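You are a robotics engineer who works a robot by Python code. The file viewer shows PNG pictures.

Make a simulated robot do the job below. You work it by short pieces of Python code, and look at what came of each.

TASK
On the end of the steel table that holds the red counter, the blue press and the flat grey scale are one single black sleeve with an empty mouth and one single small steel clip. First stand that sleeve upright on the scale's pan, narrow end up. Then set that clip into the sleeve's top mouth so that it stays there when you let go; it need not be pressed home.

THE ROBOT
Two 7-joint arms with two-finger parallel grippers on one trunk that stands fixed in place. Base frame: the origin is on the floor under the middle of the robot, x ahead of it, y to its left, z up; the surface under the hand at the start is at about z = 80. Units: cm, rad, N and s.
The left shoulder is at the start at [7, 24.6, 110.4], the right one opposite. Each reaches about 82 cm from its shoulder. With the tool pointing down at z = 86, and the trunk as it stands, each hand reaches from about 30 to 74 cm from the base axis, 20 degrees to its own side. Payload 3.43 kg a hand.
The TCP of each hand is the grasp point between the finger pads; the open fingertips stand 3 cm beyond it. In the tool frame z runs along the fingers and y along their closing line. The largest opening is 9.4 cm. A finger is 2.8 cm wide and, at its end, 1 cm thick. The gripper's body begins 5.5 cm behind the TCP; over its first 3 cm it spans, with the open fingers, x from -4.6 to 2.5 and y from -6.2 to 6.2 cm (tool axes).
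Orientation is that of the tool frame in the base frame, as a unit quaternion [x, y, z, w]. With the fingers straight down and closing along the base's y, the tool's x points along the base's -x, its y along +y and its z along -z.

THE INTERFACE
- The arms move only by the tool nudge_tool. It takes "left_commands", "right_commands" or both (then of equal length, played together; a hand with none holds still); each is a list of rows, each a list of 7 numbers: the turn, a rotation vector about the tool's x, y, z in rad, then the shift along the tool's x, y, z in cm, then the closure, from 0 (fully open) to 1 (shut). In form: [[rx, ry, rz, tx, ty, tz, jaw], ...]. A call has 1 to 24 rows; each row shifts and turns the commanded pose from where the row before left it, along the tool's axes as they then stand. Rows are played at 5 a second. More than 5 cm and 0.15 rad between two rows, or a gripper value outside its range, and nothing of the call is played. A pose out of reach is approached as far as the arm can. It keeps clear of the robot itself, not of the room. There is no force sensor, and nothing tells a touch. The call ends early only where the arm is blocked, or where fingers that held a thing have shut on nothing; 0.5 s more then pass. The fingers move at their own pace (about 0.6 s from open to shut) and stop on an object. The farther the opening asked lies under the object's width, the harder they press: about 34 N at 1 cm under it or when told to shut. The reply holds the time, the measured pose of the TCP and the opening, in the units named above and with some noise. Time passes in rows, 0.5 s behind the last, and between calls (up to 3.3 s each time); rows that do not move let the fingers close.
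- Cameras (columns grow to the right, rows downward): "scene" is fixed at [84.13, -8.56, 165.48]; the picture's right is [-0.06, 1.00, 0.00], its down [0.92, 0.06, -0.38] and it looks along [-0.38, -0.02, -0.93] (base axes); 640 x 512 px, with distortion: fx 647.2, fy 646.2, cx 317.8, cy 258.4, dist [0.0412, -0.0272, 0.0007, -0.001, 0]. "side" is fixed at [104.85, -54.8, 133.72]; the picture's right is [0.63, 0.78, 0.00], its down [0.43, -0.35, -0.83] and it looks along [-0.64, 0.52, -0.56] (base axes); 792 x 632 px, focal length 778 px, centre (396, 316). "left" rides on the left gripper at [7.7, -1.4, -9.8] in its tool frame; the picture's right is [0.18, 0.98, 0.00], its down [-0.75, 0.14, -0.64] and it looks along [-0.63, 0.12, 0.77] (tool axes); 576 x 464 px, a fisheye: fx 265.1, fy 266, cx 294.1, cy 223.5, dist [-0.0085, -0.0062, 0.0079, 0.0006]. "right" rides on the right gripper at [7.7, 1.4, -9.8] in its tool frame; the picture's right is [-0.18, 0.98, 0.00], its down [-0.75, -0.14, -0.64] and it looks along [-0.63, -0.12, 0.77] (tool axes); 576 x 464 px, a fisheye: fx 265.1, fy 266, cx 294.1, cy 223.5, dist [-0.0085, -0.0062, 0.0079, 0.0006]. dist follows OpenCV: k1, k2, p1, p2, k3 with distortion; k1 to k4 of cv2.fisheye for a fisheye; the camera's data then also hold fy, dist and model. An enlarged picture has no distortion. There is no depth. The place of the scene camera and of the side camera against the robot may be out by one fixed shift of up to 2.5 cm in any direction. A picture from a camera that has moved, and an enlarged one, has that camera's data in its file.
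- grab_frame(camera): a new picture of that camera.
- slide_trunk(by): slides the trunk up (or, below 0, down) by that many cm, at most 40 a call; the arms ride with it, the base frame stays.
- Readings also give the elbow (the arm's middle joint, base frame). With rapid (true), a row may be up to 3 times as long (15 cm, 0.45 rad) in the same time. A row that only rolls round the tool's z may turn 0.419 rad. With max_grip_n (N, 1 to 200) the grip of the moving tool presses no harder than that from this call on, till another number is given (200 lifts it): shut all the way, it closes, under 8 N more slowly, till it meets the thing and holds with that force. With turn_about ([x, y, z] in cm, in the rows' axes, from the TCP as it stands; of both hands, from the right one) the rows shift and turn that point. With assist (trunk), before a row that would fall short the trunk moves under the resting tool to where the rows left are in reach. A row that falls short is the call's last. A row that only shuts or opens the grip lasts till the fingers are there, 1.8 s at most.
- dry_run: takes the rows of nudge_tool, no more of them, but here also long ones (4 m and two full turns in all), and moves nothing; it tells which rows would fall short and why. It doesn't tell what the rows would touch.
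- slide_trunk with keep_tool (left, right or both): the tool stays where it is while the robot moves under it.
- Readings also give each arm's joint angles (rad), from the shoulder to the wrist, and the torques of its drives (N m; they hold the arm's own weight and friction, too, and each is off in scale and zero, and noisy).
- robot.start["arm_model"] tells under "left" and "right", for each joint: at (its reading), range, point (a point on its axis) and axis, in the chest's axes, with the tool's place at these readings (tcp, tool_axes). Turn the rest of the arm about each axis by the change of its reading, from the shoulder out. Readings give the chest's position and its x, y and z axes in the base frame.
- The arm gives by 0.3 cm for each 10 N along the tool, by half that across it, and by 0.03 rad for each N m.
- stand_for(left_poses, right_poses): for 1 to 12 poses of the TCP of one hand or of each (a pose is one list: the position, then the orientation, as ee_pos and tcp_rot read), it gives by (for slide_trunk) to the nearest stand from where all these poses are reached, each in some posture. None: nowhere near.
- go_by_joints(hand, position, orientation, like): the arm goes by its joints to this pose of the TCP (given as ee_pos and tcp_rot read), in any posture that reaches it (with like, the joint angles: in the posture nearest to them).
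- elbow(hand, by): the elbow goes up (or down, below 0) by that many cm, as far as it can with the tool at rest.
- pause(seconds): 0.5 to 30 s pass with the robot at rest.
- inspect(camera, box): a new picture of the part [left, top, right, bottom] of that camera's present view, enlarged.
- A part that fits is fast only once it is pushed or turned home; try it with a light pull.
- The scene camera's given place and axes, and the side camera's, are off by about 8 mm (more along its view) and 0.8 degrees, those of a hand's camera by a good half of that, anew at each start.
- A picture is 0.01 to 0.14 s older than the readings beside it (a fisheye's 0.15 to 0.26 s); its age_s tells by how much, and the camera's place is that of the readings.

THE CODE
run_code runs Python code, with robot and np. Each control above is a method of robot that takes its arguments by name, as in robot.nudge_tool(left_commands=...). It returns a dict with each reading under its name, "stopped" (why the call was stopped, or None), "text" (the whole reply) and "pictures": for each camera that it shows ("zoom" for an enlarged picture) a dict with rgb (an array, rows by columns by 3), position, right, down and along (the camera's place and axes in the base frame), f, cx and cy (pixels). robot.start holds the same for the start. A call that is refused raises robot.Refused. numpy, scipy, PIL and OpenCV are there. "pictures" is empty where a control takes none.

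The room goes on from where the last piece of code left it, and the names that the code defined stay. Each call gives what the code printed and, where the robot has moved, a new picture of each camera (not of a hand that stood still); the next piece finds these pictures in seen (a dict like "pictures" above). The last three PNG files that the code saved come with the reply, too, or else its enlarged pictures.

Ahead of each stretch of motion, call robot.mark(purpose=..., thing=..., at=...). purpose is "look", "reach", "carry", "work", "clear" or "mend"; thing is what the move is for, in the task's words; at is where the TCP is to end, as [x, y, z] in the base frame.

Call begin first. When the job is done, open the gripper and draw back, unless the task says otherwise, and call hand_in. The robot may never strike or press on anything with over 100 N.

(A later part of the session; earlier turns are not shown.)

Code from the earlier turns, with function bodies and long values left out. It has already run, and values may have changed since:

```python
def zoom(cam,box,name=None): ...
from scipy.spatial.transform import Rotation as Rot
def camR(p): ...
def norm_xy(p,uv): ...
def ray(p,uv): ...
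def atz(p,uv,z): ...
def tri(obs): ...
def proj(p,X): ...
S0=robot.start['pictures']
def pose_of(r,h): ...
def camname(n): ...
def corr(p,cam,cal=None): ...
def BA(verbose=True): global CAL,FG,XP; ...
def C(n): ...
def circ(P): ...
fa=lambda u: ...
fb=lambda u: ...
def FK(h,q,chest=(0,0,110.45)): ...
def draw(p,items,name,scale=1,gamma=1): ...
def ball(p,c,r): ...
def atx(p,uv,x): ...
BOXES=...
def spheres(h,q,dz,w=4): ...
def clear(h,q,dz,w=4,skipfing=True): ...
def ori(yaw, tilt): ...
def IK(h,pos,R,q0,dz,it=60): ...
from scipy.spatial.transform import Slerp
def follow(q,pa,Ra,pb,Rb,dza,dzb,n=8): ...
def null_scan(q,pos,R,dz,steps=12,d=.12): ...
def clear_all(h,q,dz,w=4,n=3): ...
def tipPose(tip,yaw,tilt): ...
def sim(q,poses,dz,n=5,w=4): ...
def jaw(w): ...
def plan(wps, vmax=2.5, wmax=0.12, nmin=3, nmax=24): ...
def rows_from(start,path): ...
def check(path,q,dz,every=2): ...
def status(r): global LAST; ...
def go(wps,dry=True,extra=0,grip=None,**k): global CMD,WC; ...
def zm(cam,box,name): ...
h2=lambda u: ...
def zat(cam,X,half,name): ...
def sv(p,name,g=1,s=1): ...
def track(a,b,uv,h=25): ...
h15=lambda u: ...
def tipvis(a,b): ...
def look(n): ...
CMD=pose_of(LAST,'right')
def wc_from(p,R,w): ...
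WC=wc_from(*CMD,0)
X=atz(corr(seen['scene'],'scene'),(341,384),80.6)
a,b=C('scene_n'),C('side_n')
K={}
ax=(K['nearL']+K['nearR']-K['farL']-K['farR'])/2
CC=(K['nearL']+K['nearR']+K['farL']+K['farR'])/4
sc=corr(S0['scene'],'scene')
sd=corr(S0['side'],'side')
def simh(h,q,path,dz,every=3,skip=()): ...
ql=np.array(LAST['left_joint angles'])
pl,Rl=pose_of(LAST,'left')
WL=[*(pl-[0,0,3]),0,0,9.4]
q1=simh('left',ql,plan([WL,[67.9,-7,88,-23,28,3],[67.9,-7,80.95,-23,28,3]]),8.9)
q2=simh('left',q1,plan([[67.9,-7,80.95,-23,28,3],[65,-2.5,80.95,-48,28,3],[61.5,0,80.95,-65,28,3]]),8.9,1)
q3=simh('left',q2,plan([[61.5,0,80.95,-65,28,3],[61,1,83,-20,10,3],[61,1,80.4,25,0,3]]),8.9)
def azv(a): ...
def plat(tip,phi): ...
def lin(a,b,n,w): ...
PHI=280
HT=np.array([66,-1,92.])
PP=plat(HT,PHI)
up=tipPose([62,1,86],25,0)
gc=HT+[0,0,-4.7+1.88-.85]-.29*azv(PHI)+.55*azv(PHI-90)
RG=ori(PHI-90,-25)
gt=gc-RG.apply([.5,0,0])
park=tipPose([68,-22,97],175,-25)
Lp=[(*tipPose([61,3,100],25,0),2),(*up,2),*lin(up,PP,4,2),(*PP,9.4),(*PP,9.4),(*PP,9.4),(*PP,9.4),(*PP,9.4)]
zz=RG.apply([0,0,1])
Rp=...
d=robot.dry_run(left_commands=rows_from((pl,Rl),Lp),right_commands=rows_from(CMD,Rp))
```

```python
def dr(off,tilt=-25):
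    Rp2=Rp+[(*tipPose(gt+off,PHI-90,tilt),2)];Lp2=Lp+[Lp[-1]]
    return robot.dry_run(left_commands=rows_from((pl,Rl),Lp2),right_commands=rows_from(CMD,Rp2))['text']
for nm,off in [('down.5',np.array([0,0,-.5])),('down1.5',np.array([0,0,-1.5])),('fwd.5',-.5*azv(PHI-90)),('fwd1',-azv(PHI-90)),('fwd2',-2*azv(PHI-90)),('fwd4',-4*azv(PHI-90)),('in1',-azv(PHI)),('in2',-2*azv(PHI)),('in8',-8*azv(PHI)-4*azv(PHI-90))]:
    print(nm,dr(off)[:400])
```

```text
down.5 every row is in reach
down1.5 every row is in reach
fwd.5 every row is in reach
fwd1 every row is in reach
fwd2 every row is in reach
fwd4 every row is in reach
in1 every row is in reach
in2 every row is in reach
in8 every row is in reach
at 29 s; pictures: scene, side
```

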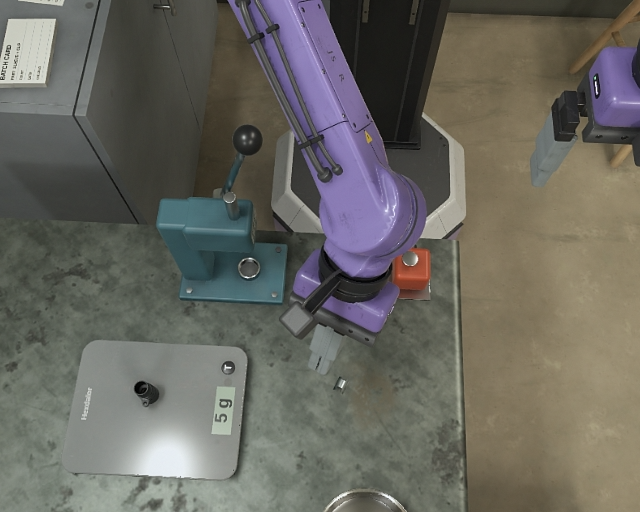

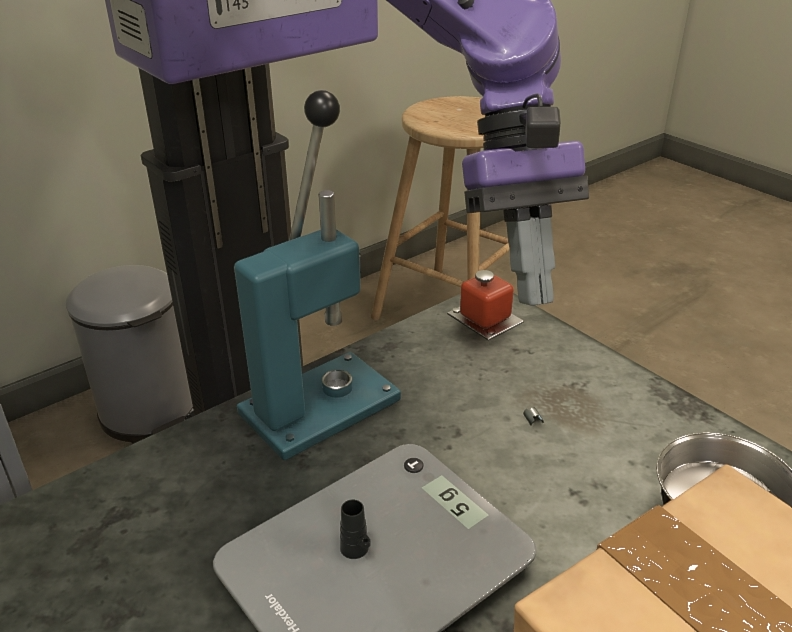

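```python
import copy
AM=copy.deepcopy(robot.start['arm_model'])
for h in AM: AM[h]['range']=[[a+.145,b-.145] for a,b in AM[h]['range']]
OFF=np.array([.06,-.12,.19])  # vision minus reading, right tip
T1=np.r_[(CC+.885*azv(-23))[:2],80.92]-OFF
for tgt,yw in(([61.3,.5,0],135),([62,2,0],135),([61.5,1,0],125)):
    T2=np.r_[(np.array(tgt)+.885*azv(yw-180))[:2],80.92]-OFF
    qa=simh('right',LAST['right_joint angles'],plan([WC,[*(T1+[0,1,7]),157,-28,3],[*T1,157,-28,3]]),8.9,4)
    qb=simh('right',qa,plan([[*T1,157,-28,1.5],[*T2,yw,-28,1.5]]),8.9,2)
    simh('left',q3,[(*tipPose([*tgt[:2],80.2],yw-90,0),3)],8.9)
```

```text
0 [66.7 -8.2 97.6]  [ 2.06 -0.11  0.48  1.14  1.88  0.95  1.11] [ 34. -20. 130.] [(6.9, 'ball-fore'), (7.9, 'rod-fore')]
4 [66.7 -5.3 90. ]  [ 1.86 -0.22  0.43  0.99  1.84  0.88  1.21] [ 35. -17. 125.] [(4.1, 'ball-fore'), (5.2, 'rod-fore')]
8 [66.7 -6.3 83.4]  [ 1.68 -0.23  0.38  0.87  1.81  0.81  1.25] [ 35. -17. 120.] [(1.0, 'ball-fore'), (2.0, 'rod-fore')]

0 [66.3 -5.8 83.4]  [ 1.68 -0.25  0.37  0.87  1.81  0.83  1.28] [ 35. -16. 120.] [(1.6, 'ball-fore'), (2.6, 'rod-fore')]
2 [64.3 -3.3 83.4]  [ 1.64 -0.26  0.51  0.85  1.6   1.01  1.42] [ 35. -16. 119.] [(2.9, 'ball-fore'), (3.5, 'counter-fbox')]
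4 [62.  -0.4 83.4]  [ 1.54 -0.26  0.75  0.78  1.29  1.27  1.5 ] [ 34. -15. 116.] [(2.0, 'counter-fbox'), (2.4, 'counter-body')]
6 [60.9  1.  83.4]  [ 1.47 -0.26  0.92  0.73  1.07  1.43  1.51] [ 34. -15. 115.] [(1.5, 'counter-fbox'), (1.8, 'cbutton-body')]

0 [61.3  0.5 83.2]  [ 1.51 -0.26  0.59  0.52 -0.33 -1.3   1.72] [ 34.  16. 115.] [(4.2, 'counter-body'), (4.6, 'counter-fing')]

0 [66.7 -8.2 97.6]  [ 2.06 -0.11  0.48  1.14  1.88  0.95  1.11] [ 34. -20. 130.] [(6.9, 'ball-fore'), (7.9, 'rod-fore')]
4 [66.7 -5.3 90. ]  [ 1.86 -0.22  0.43  0.99  1.84  0.88  1.21] [ 35. -17. 125.] [(4.1, 'ball-fore'), (5.2, 'rod-fore')]
8 [66.7 -6.3 83.4]  [ 1.68 -0.23  0.38  0.87  1.81  0.81  1.25] [ 35. -17. 120.] [(1.0, 'ball-fore'), (2.0, 'rod-fore')]

0 [66.3 -5.7 83.4]  [ 1.68 -0.25  0.37  0.86  1.81  0.83  1.28] [ 35. -16. 120.] [(1.6, 'ball-fore'), (2.7, 'rod-fore')]
2 [64.6 -2.7 83.4]  [ 1.61 -0.26  0.56  0.8   1.55  1.05  1.39] [ 35. -16. 118.] [(2.9, 'ball-fore'), (3.7, 'counter-fbox')]
4 [62.6  0.8 83.4]  [ 1.43 -0.26  0.96  0.65  1.03  1.39  1.4 ] [ 34. -15. 114.] [(2.5, 'counter-fbox'), (2.7, 'counter-body')]
6 [61.6  2.5 83.4] X [ 1.19 -0.26  1.57  0.59  0.29  1.66  1.27] [ 32. -14. 109.] [(2.2, 'cbutton-body'), (2.2, 'counter-body')]

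0 [62.   2.  83.2]  [ 1.53 -0.26  0.49  0.51 -0.21 -1.28  1.66] [ 34.  16. 115.] [(4.7, 'counter-body'), (5.3, 'counter-fing')]

0 [66.7 -8.2 97.6]  [ 2.06 -0.11  0.48  1.14  1.88  0.95  1.11] [ 34. -20. 130.] [(6.9, 'ball-fore'), (7.9, 'rod-fore')]
4 [66.7 -5.3 90. ]  [ 1.86 -0.22  0.43  0.99  1.84  0.88  1.21] [ 35. -17. 125.] [(4.1, 'ball-fore'), (5.2, 'rod-fore')]
8 [66.7 -6.3 83.4]  [ 1.68 -0.23  0.38  0.87  1.81  0.81  1.25] [ 35. -17. 120.] [(1.0, 'ball-fore'), (2.0, 'rod-fore')]

0 [66.4 -5.8 83.4]  [ 1.68 -0.25  0.37  0.86  1.81  0.84  1.28] [ 35. -16. 120.] [(1.6, 'ball-fore'), (2.6, 'rod-fore')]
2 [64.8 -3.6 83.4]  [ 1.62 -0.26  0.53  0.8   1.58  1.05  1.4 ] [ 35. -16. 118.] [(2.7, 'ball-fore'), (3.7, 'rod-fore')]
4 [63.  -1.  83.4]  [ 1.47 -0.26  0.84  0.66  1.18  1.36  1.45] [ 34. -15. 115.] [(3.0, 'counter-body'), (3.0, 'counter-fbox')]
6 [61.4  1.1 83.4] X [ 1.2  -0.26  1.57  0.56  0.28  1.73  1.34] [ 32. -14. 109.] [(2.1, 'cbutton-body'), (2.1, 'counter-body')]
7 [61.1  1.5 83.4] X [ 1.2  -0.26  1.57  0.57  0.28  1.75  1.37] [ 32. -14. 109.] [(1.9, 'cbutton-body'), (2.0, 'counter-body')]

0 [61.5  1.  83.2]  [ 1.52 -0.26  0.55  0.52 -0.28 -1.29  1.53] [ 34.  16. 115.] [(4.6, 'counter-body'), (5.0, 'counter-fing')]
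at 29 s; pictures: none, as the robot has not moved
```

```python
robot.mark(purpose='mend',thing='small steel clip',at=[float(v) for v in tipPose(T1,157,-28)[0]])
r=go([[*(T1+[0,1,7]),157,-28,3],[*(T1+[0,0,.25]),157,-28,3]],vmax=2.0)
def lookc(n,X,hs=36):
    sv(zm('right',[240,147,350,257],'right_'+n),'a.png',.7,1.5)
    sv(zat('side',X,hs,'side_'+n),'b.png',.7,1.5)
    sv(zat('scene',X,hs*.85,'scene_'+n),'c.png',.7,2)
lookc('o',CC+[.5,-.2,.3])
```

```text
stopped None t 31.2 tcp [66.81 -6.07 83.56] tip [68.109 -6.634 80.915] w 3.12 dz 8.89
 q [ 1.676 -0.225  0.405  0.862  1.77   0.833  1.253] elbow [34.97, -17.05, 119.63] [(0.4, 'table-fing'), (0.9, 'ball-fore'), (2.0, 'rod-fore')]
 err [ 0.117  0.187 -0.069] [-0.003 -0.002 -0.004] fk err [ 0.018 -0.103  0.073] tq [17.09, 0.05, 3.19, -7.65, -0.54, -0.16, 0.01]
at 31 s; pictures: scene, right, side, a.png, b.png, c.png
```

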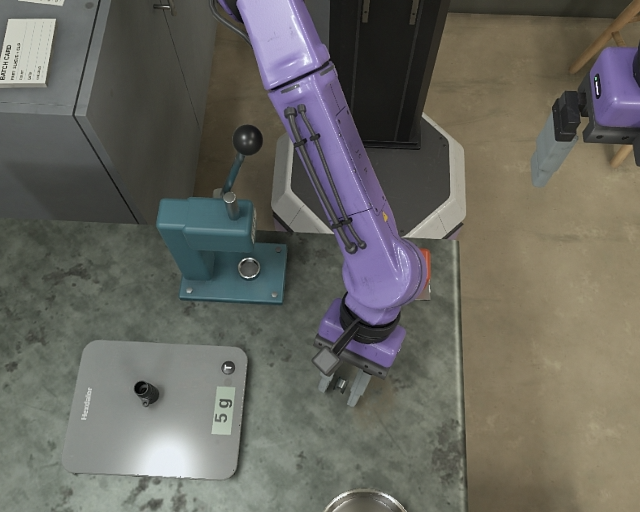

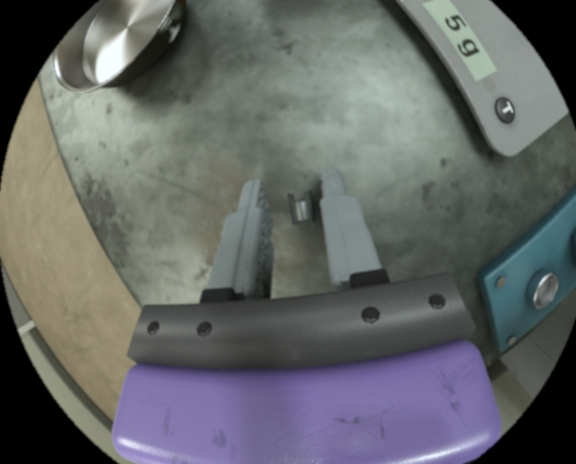

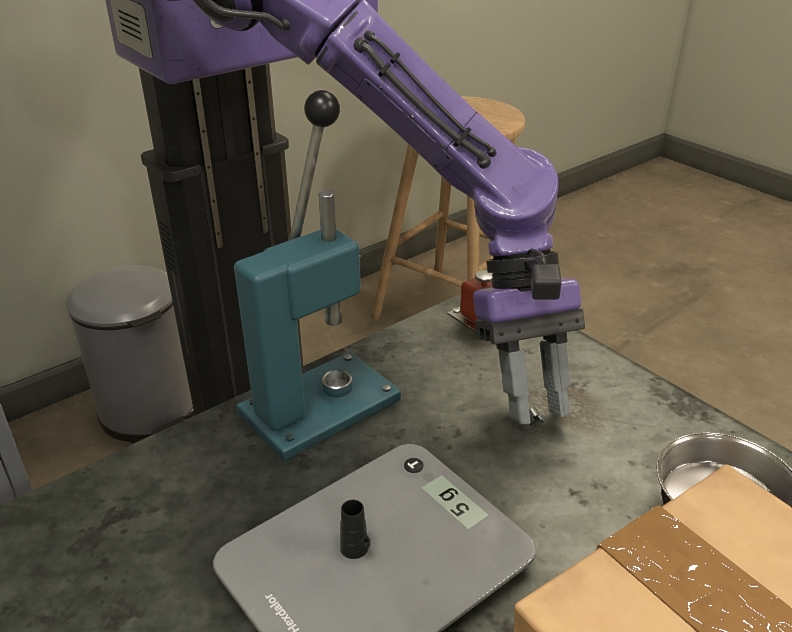

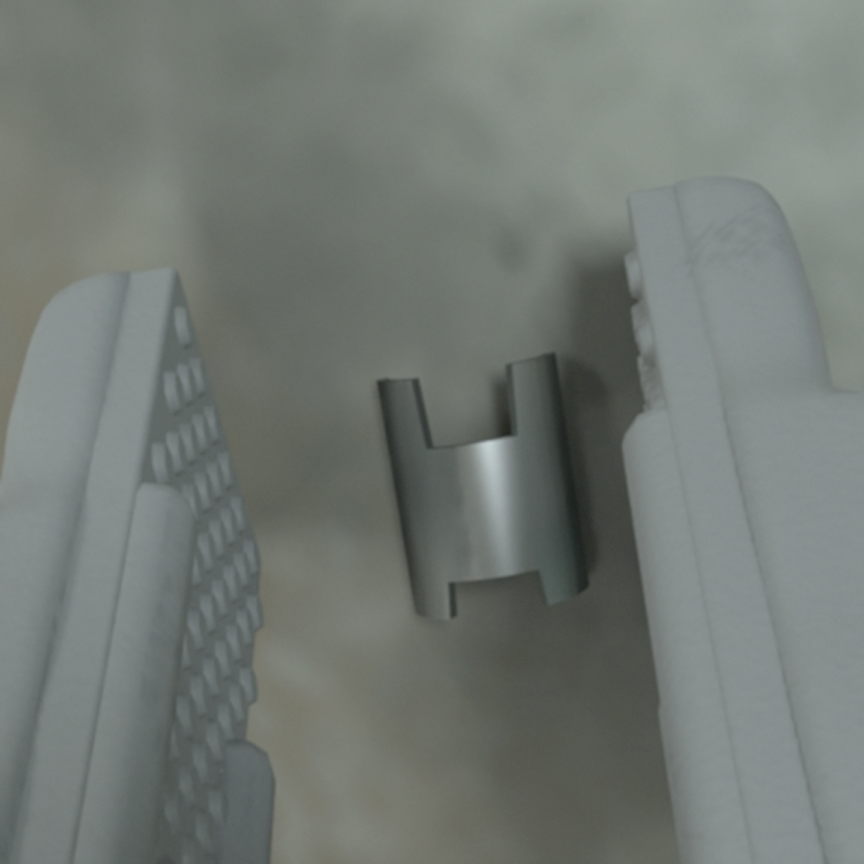

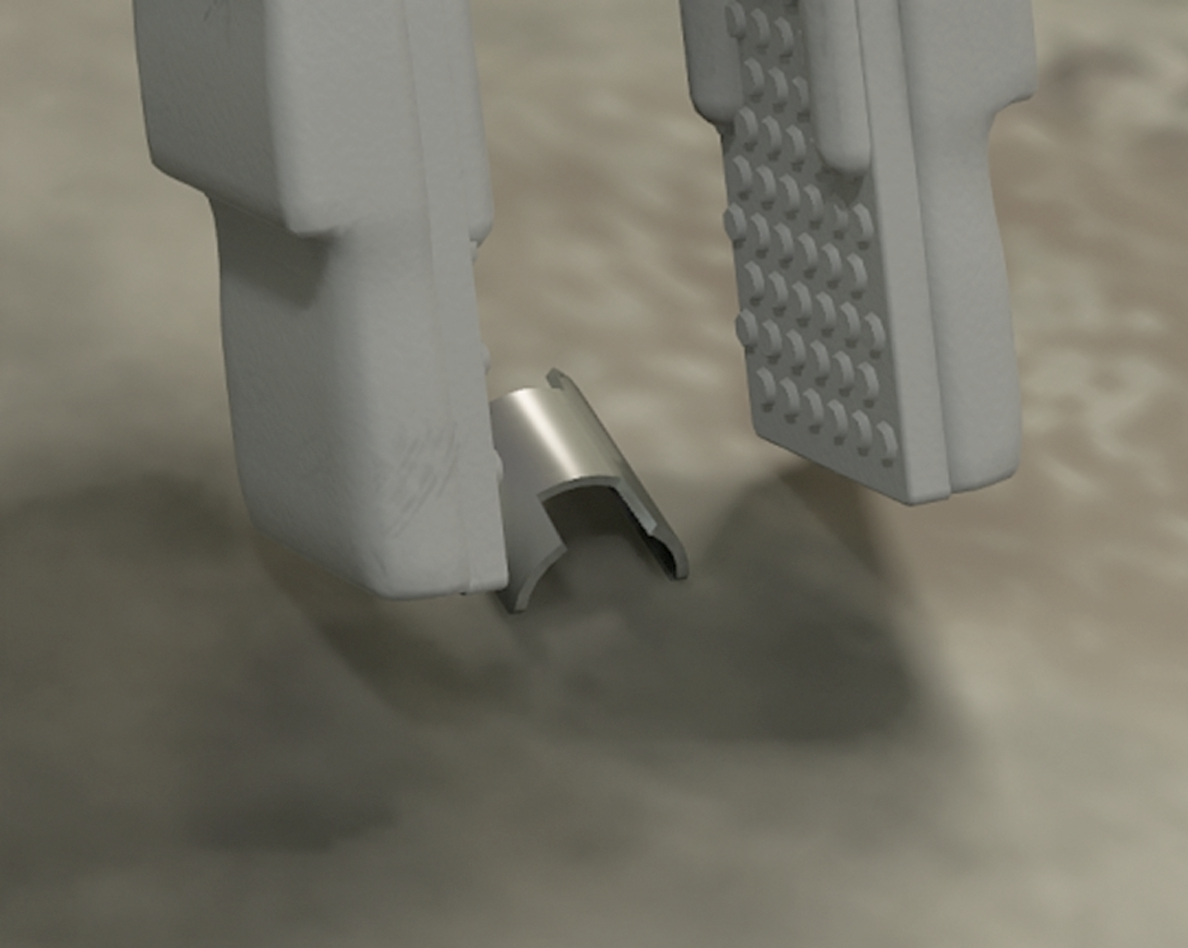

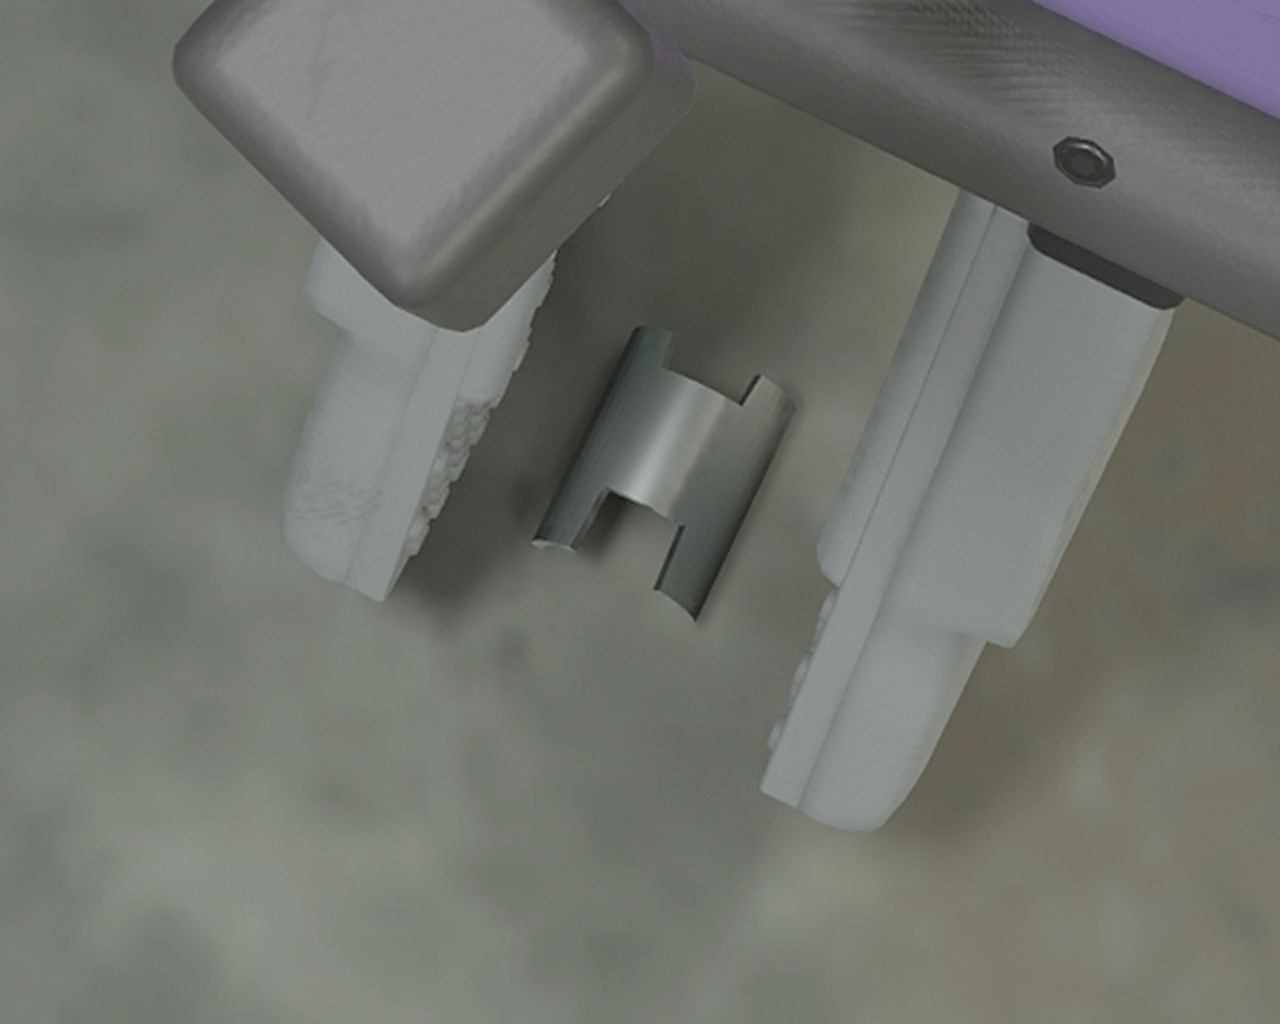

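```python
g1=tri([(C('scene_o'),h2((383,602))),(C('side_o'),h15((508,586)))]);g2=tri([(C('scene_o'),h2((759,789))),(C('side_o'),h15((909,505)))])
Rn=pose_of(LAST,'right')[1];tv=(g1[0]+g2[0])/2-Rn.apply([1.33,0,0]);d=T1+OFF-tv;print(g1,g2,tv,d,'low corner',(tv-Rn.apply([1.33,0,0])))
if np.abs(d).max()<.45:
    r=go([[*(np.array(WC[:3])+[d[0]*.5,d[1]*.5,d[2]-.03]),157,-28,3]],nmin=1,nmax=1,dry=False) if False else None
    wn=[*(np.array(WC[:3])+[d[0]*.5,d[1]*.5,d[2]-.03]),157,-28,3]
    P_=tipPose(wn[:3],157,-28);rows=rows_from(CMD,[(*P_,3)])+[[0,0,0,0,0,0,1]]
    r=robot.nudge_tool(right_commands=rows,max_grip_n=2);CMD=P_;WC=wn;WC[5]=0;status(r)
    lookc('p',CC+[.5,-.2,.3])
```

```text
(array([68.641, -8.765, 81.717]), [0.01, 0.01]) (array([69.918, -5.784, 81.728]), [0.0, 0.0]) [68.202 -6.813 81.095] [-0.152 -0.114 -0.175] low corner [67.124 -6.352 80.467]
stopped None t 32.6 tcp [66.72 -6.31 83.34] tip [68.019 -6.874 80.695] w 1.38 dz 8.89
 q [ 1.676 -0.223  0.403  0.869  1.766  0.826  1.264] elbow [35.17, -17.16, 119.5] [(0.2, 'table-fing'), (0.8, 'ball-fore'), (1.9, 'rod-fore')]
 err [ 0.103  0.004 -0.084] [-0.003 -0.002 -0.004] fk err [0.02  0.031 0.111] tq [16.94, -0.05, 3.44, -7.71, -0.39, 0.02, 0.01]
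at 33 s; pictures: scene, right, side, a.png, b.png, c.png
```

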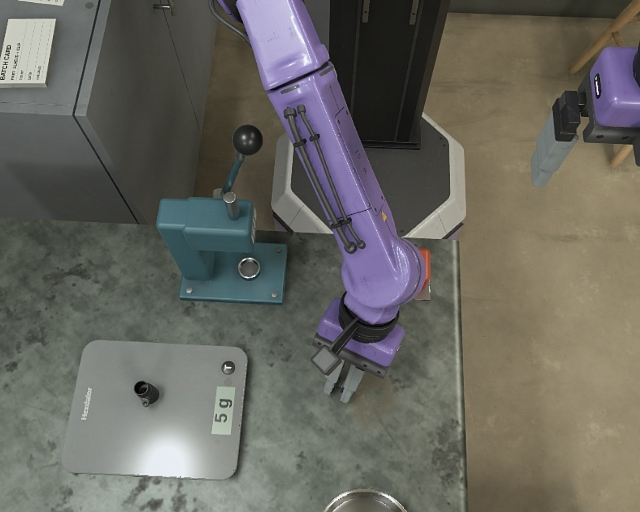

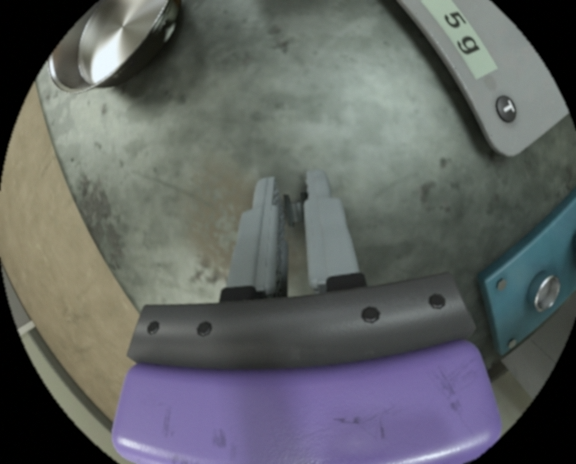

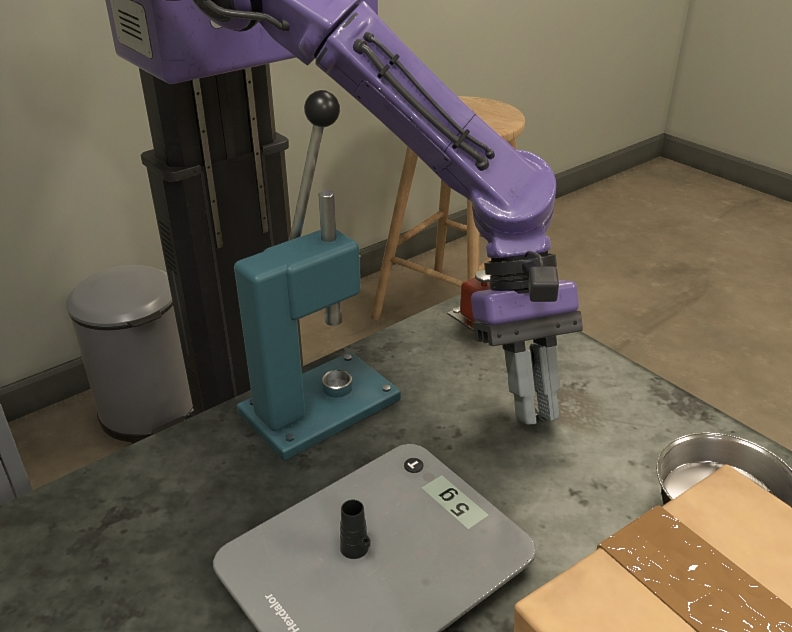

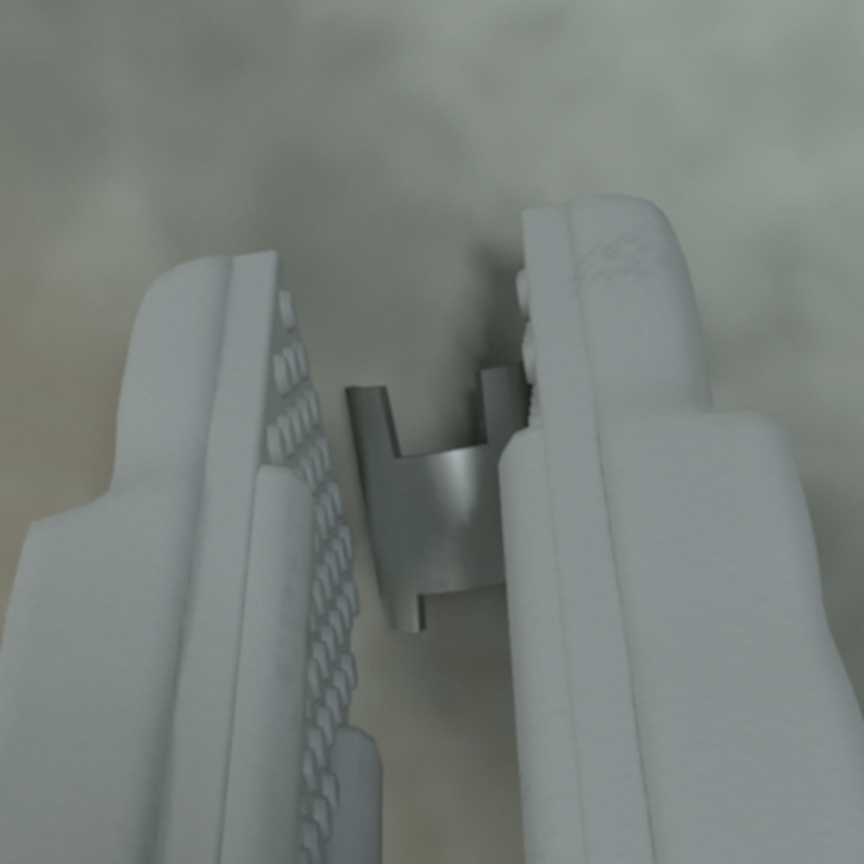

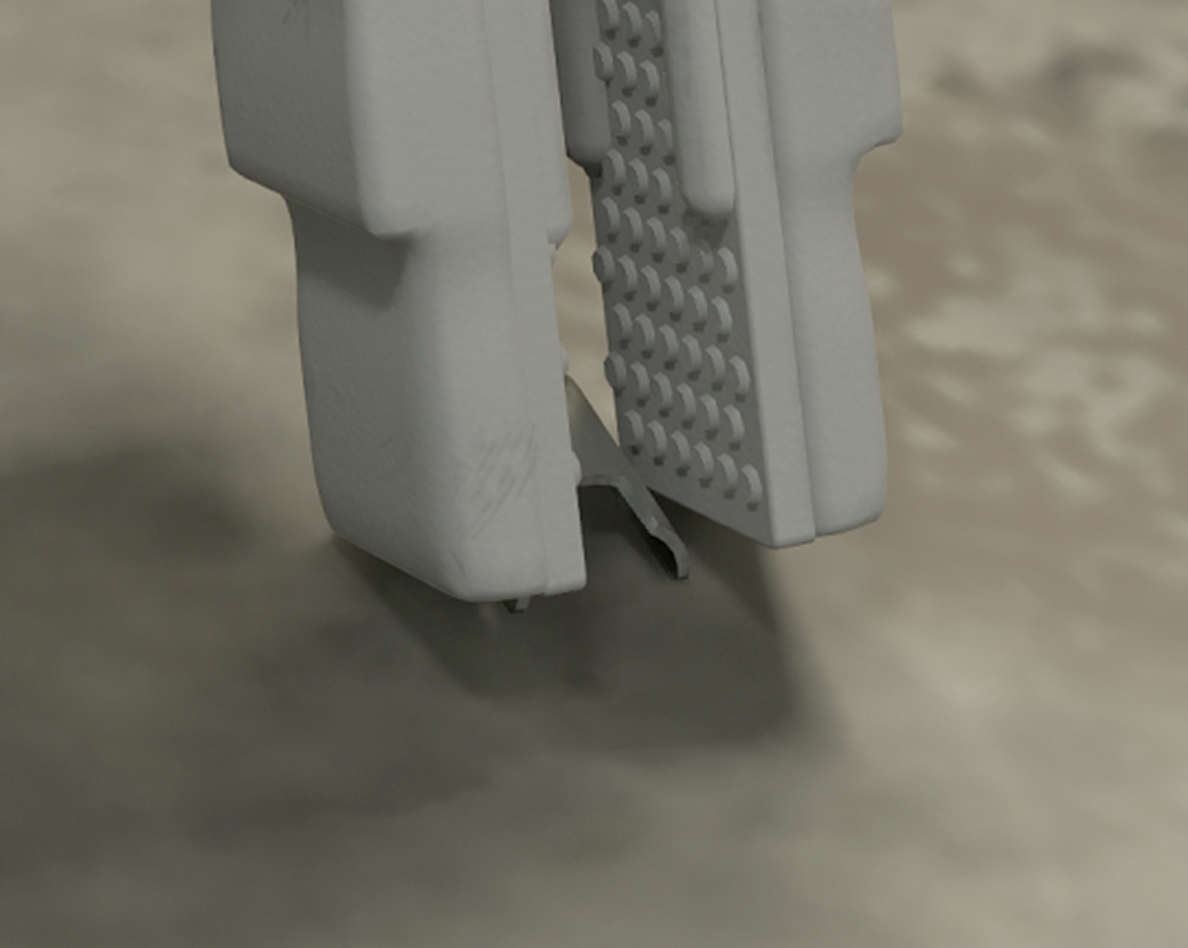

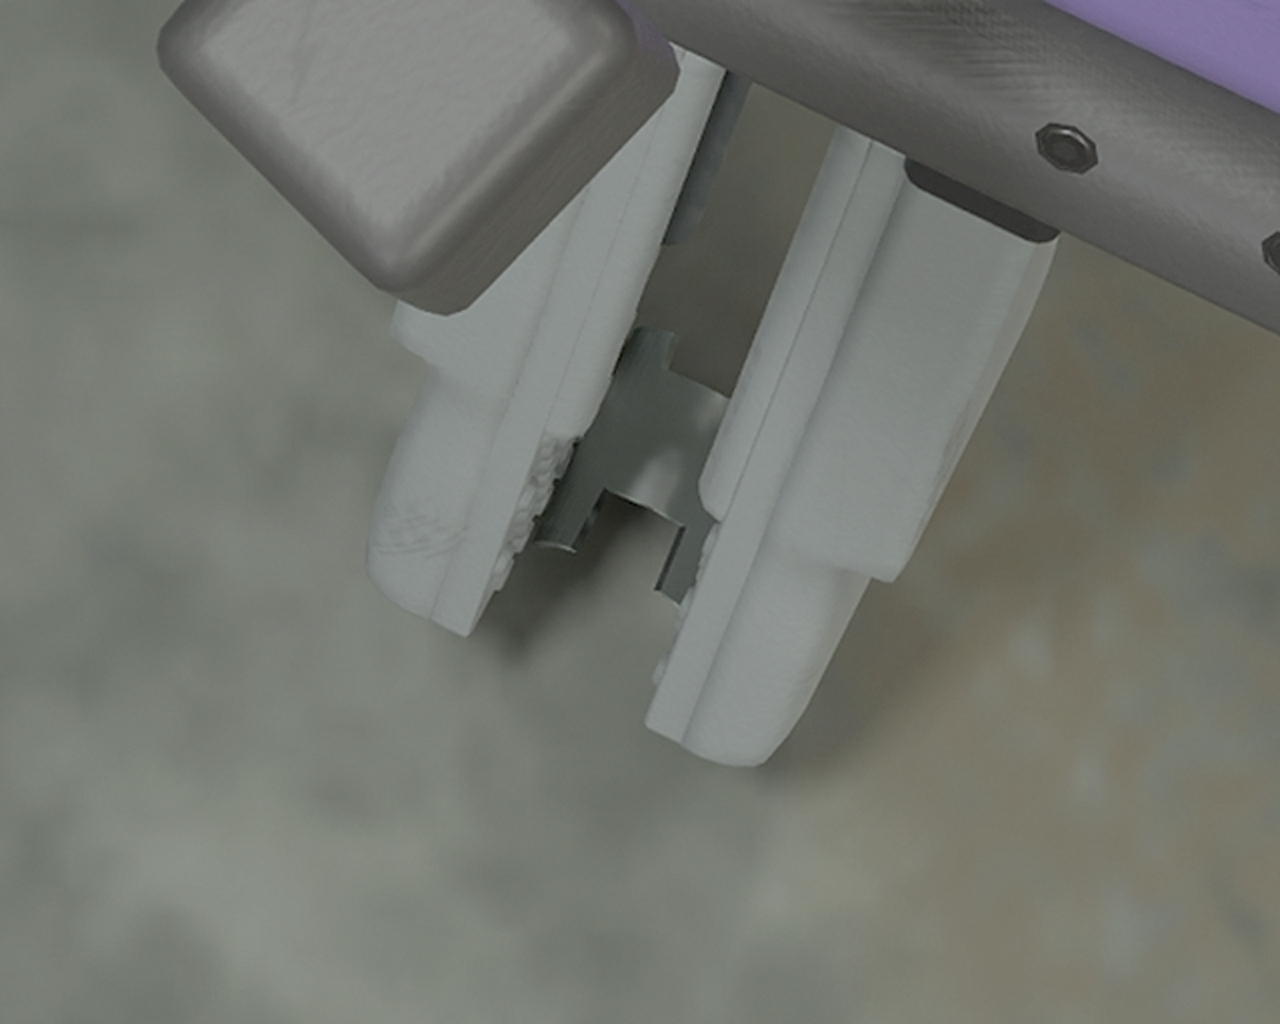

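```python
TG=np.array([61.9,.2,CC[2]]);d=TG+.885*azv(-42)-CC-.885*azv(-23)+[0,0,.04]
wn=[*(np.array(WC[:3])+d),138,-28,0]
simh('right',LAST['right_joint angles'],plan([WC,wn],vmax=1.5),8.9,2)
robot.mark(purpose='mend',thing='small steel clip',at=[float(v) for v in tipPose(wn[:3],138,-28)[0]])
r=go([wn],vmax=1.5)
if r: lookc('q',TG+[.5,-.3,.3])
```

```text
0 [66.4 -6.  83.4]  [ 1.68 -0.23  0.4   0.88  1.77  0.84  1.28] [ 35. -17. 120.] [(1.1, 'ball-fore'), (2.2, 'rod-fore')]
2 [65.1 -4.3 83.4]  [ 1.67 -0.26  0.45  0.87  1.69  0.93  1.37] [ 35. -16. 119.] [(2.5, 'ball-fore'), (3.6, 'rod-fore')]
4 [63.6 -2.3 83.4]  [ 1.62 -0.26  0.58  0.84  1.51  1.08  1.45] [ 35. -16. 118.] [(3.0, 'counter-fbox'), (3.4, 'ball-fore')]
6 [62.1 -0.4 83.5]  [ 1.55 -0.26  0.73  0.79  1.3   1.25  1.5 ] [ 34. -15. 117.] [(2.1, 'counter-fbox'), (2.5, 'counter-body')]
8 [61.4  0.6 83.5]  [ 1.51 -0.26  0.84  0.76  1.17  1.35  1.5 ] [ 34. -15. 116.] [(1.7, 'counter-fbox'), (2.2, 'cbutton-body')]

stopped None t 34.9 tcp [61.5   0.82 83.35] tip [62.56  -0.122 80.706] w 1.37 dz 8.84
 q [ 1.58  -0.365  0.557  0.74   1.534  1.213  1.529] elbow [33.51, -12.83, 116.97] [(-0.0, 'table-fing'), (1.5, 'counter-fbox'), (1.9, 'counter-body')]
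 err [ 0.125  0.207 -0.114] [-0.001 -0.004  0.002] fk err [-0.074  0.006 -0.17 ] tq [15.89, -0.29, 4.17, -7.02, -0.6, 0.1, 0.02]
at 35 s; pictures: scene, right, side, a.png, b.png, c.png
```

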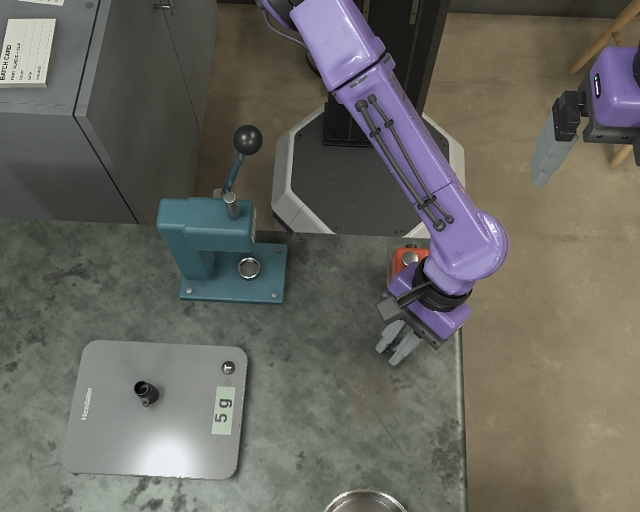

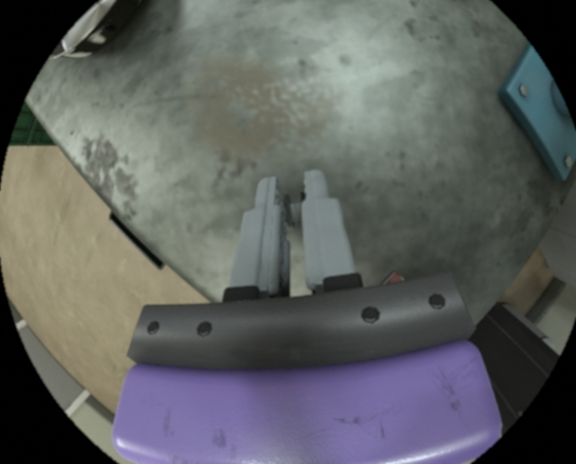

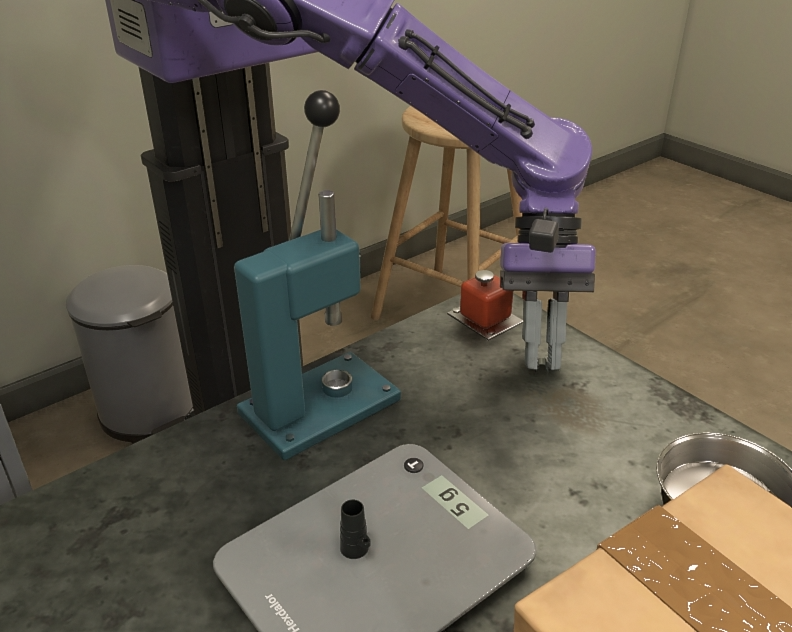

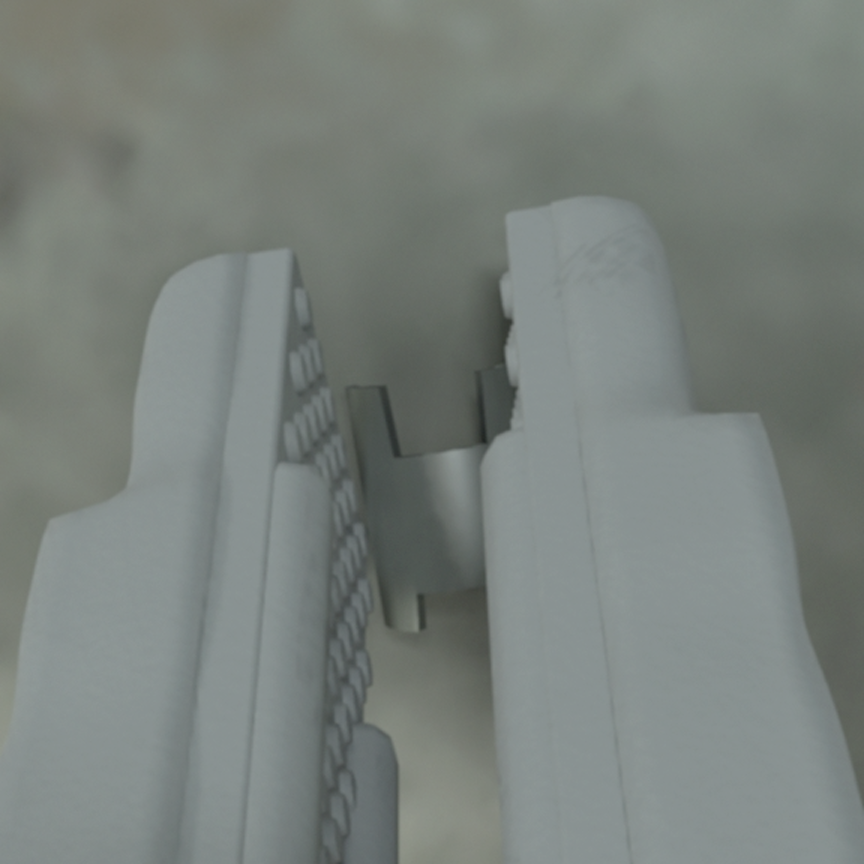

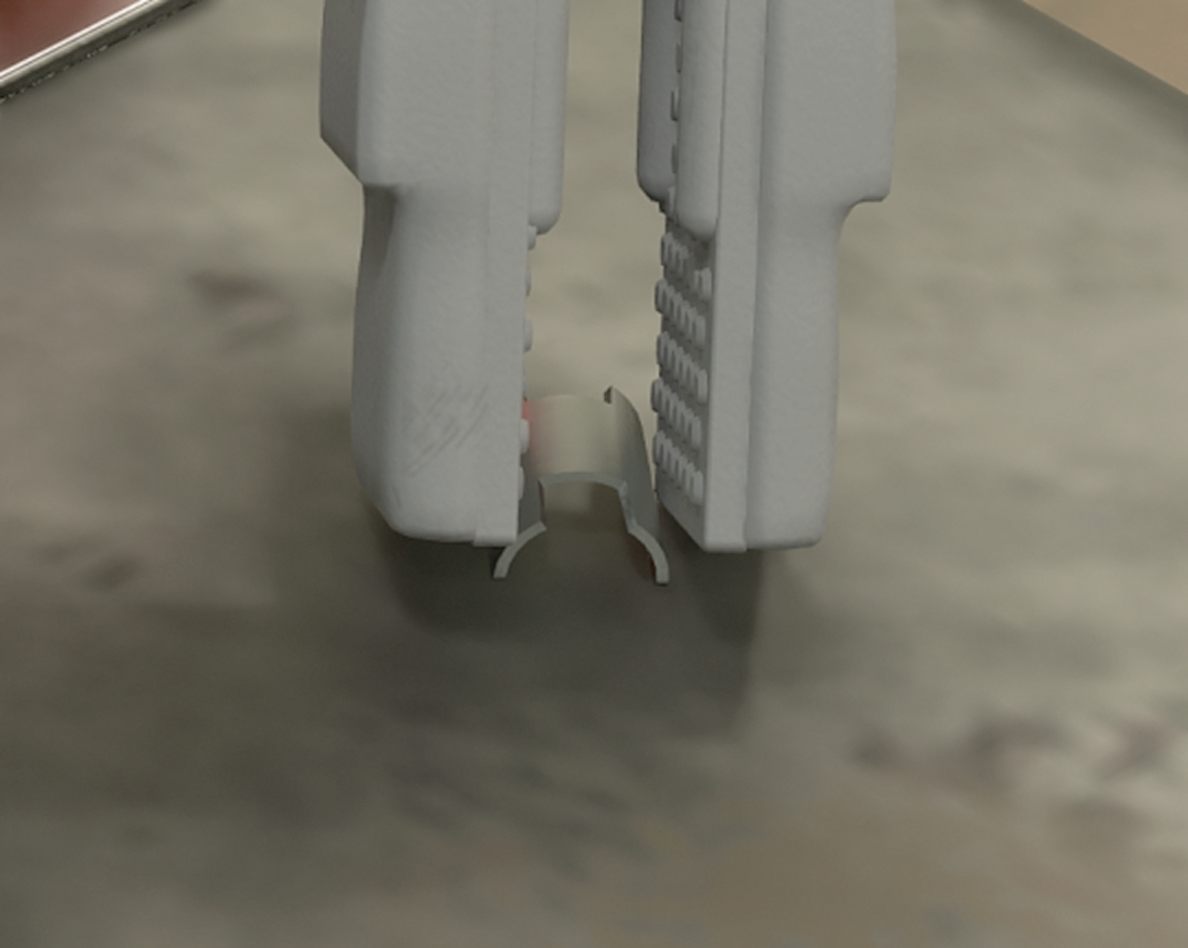

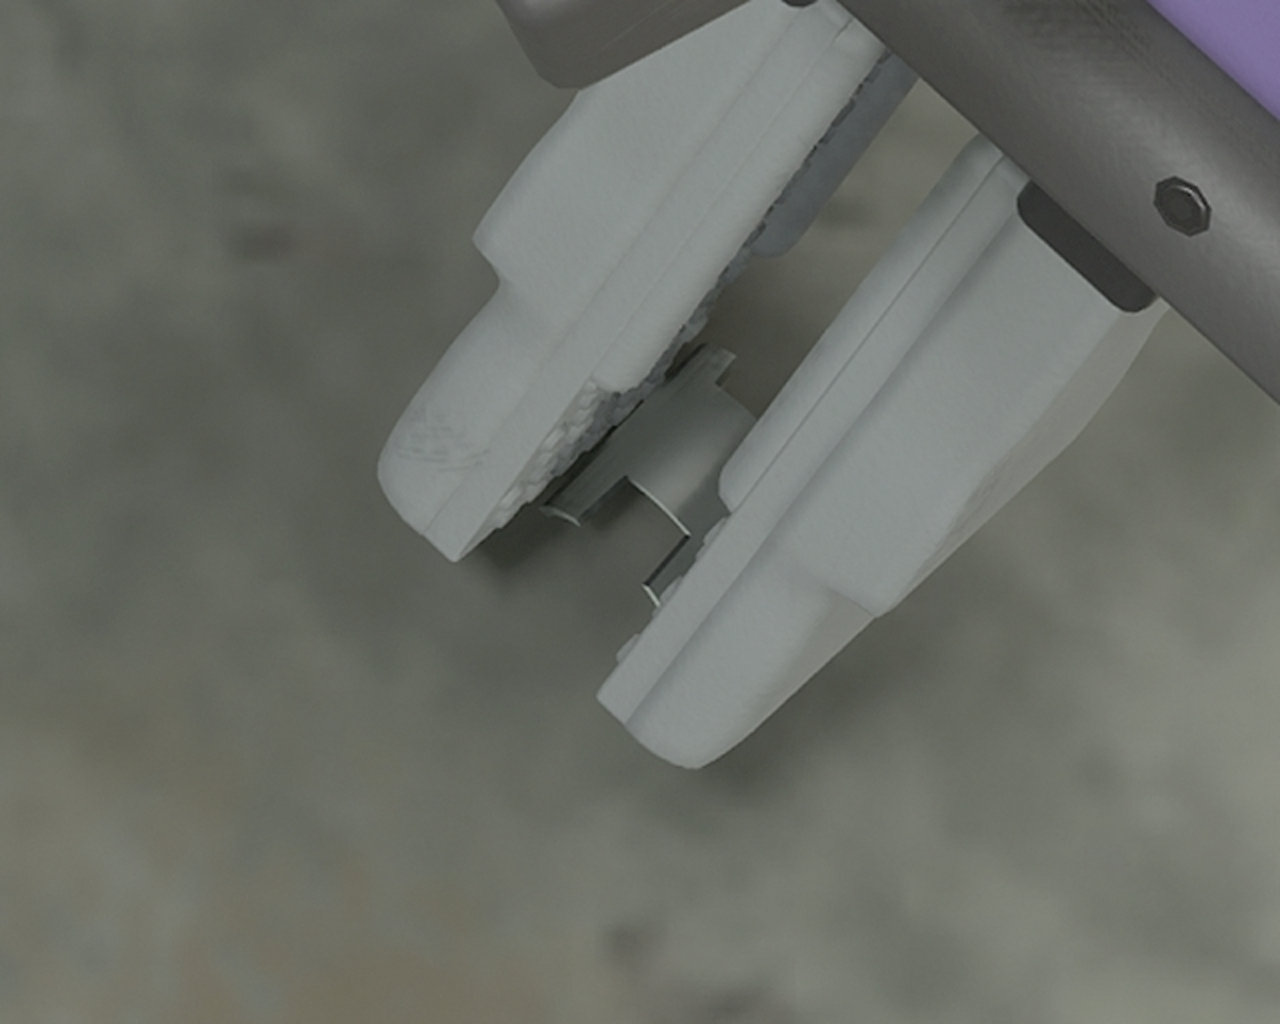

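```python
WC[5]=2.4
wps=[[62.8,-.6,84.5,139,-28,2.4],[65.5,-5,95,158,-27,2.4],[68,-17,99,186,-25,2.4]]
path=plan([WC]+wps,vmax=2.6)
AM0=robot.start['arm_model']
simh('right',LAST['right_joint angles'],path,8.9,2)
rows=[[0,0,0,0,0,0,jaw(2.4)],[0,0,0,0,0,0,jaw(2.4)]]+rows_from(CMD,path)
d=robot.dry_run(right_commands=rows);print(d['text'])
qq=np.array(LAST['right_joint angles']);m=9
for p_,R_,w_ in path[2:]:
    qq,e,P=IK('right',p_,R_,qq,8.9);m=min(m,clear('right',qq,8.9,2.4)[0])
print(m)
if m>3 and 'every row' in d['text']:
    robot.mark(purpose='clear',thing='small steel clip',at=[float(v) for v in path[-1][0]])
    r=robot.nudge_tool(right_commands=rows);CMD=path[-1][:2];WC=list(wps[-1]);status(r)
    sv(zat('side',TG,24,'side_r'),'b.png',.7,1.5)
    sv(zat('scene',TG,18,'scene_r'),'c.png',.7,2)
```

```text
0 [61.4  0.6 84.3]  [ 1.54 -0.26  0.82  0.79  1.21  1.34  1.51] [ 34. -15. 116.] [(2.3, 'counter-fbox'), (2.8, 'cbutton-body')]
2 [61.9  0.2 88.1]  [ 1.65 -0.2   0.84  0.9   1.22  1.37  1.48] [ 35. -17. 120.] [(4.6, 'ball-fore'), (5.6, 'rod-fore')]
4 [62.8 -1.4 93. ]  [ 1.78 -0.1   0.88  1.06  1.24  1.34  1.38] [ 35. -20. 123.] [(5.2, 'ball-fore'), (6.3, 'rod-fore')]
6 [64.  -3.8 97. ]  [1.88 0.04 0.92 1.19 1.26 1.28 1.22] [ 35. -23. 126.] [(5.7, 'ball-fore'), (6.7, 'rod-fore')]
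8 [64.9 -6.9 99.3]  [1.93 0.17 0.93 1.28 1.29 1.2  1.04] [ 35. -27. 128.] [(5.4, 'ball-fore'), (6.4, 'rod-fore')]
10 [ 65.8 -11.5 101. ]  [1.96 0.34 0.94 1.35 1.34 1.13 0.79] [ 34. -32. 128.] [(5.2, 'ball-fore'), (6.2, 'rod-fore')]
12 [ 66.6 -16.1 101.7]  [1.97 0.48 0.96 1.37 1.4  1.08 0.5 ] [ 32. -36. 128.] [(5.9, 'ball-fore'), (7.0, 'rod-fore')]
13 [ 66.7 -17.1 101.7]  [1.96 0.5  0.96 1.37 1.42 1.07 0.44] [ 32. -36. 128.] [(6.2, 'ball-fore'), (6.9, 'ram-fbox')]

every row is in reach
5.6
stopped None t 38.9 tcp [ 66.74 -17.1  101.61] tip [ 68.011 -16.965  98.896] w 2.35 dz 8.7
 q [2.026 0.459 0.853 1.37  1.536 0.991 0.454] elbow [31.89, -35.17, 129.27] [(6.2, 'ball-fore'), (6.8, 'ram-fbox'), (7.3, 'rod-fore')]
 err [ 0.001  0.033 -0.109] [ 0.002 -0.004 -0.002] fk err [ 0.015  0.01  -0.053] tq [16.66, -1.04, 8.36, -5.38, -0.45, -0.4, 0.08]
at 39 s; pictures: scene, right, side, b.png, c.png
```

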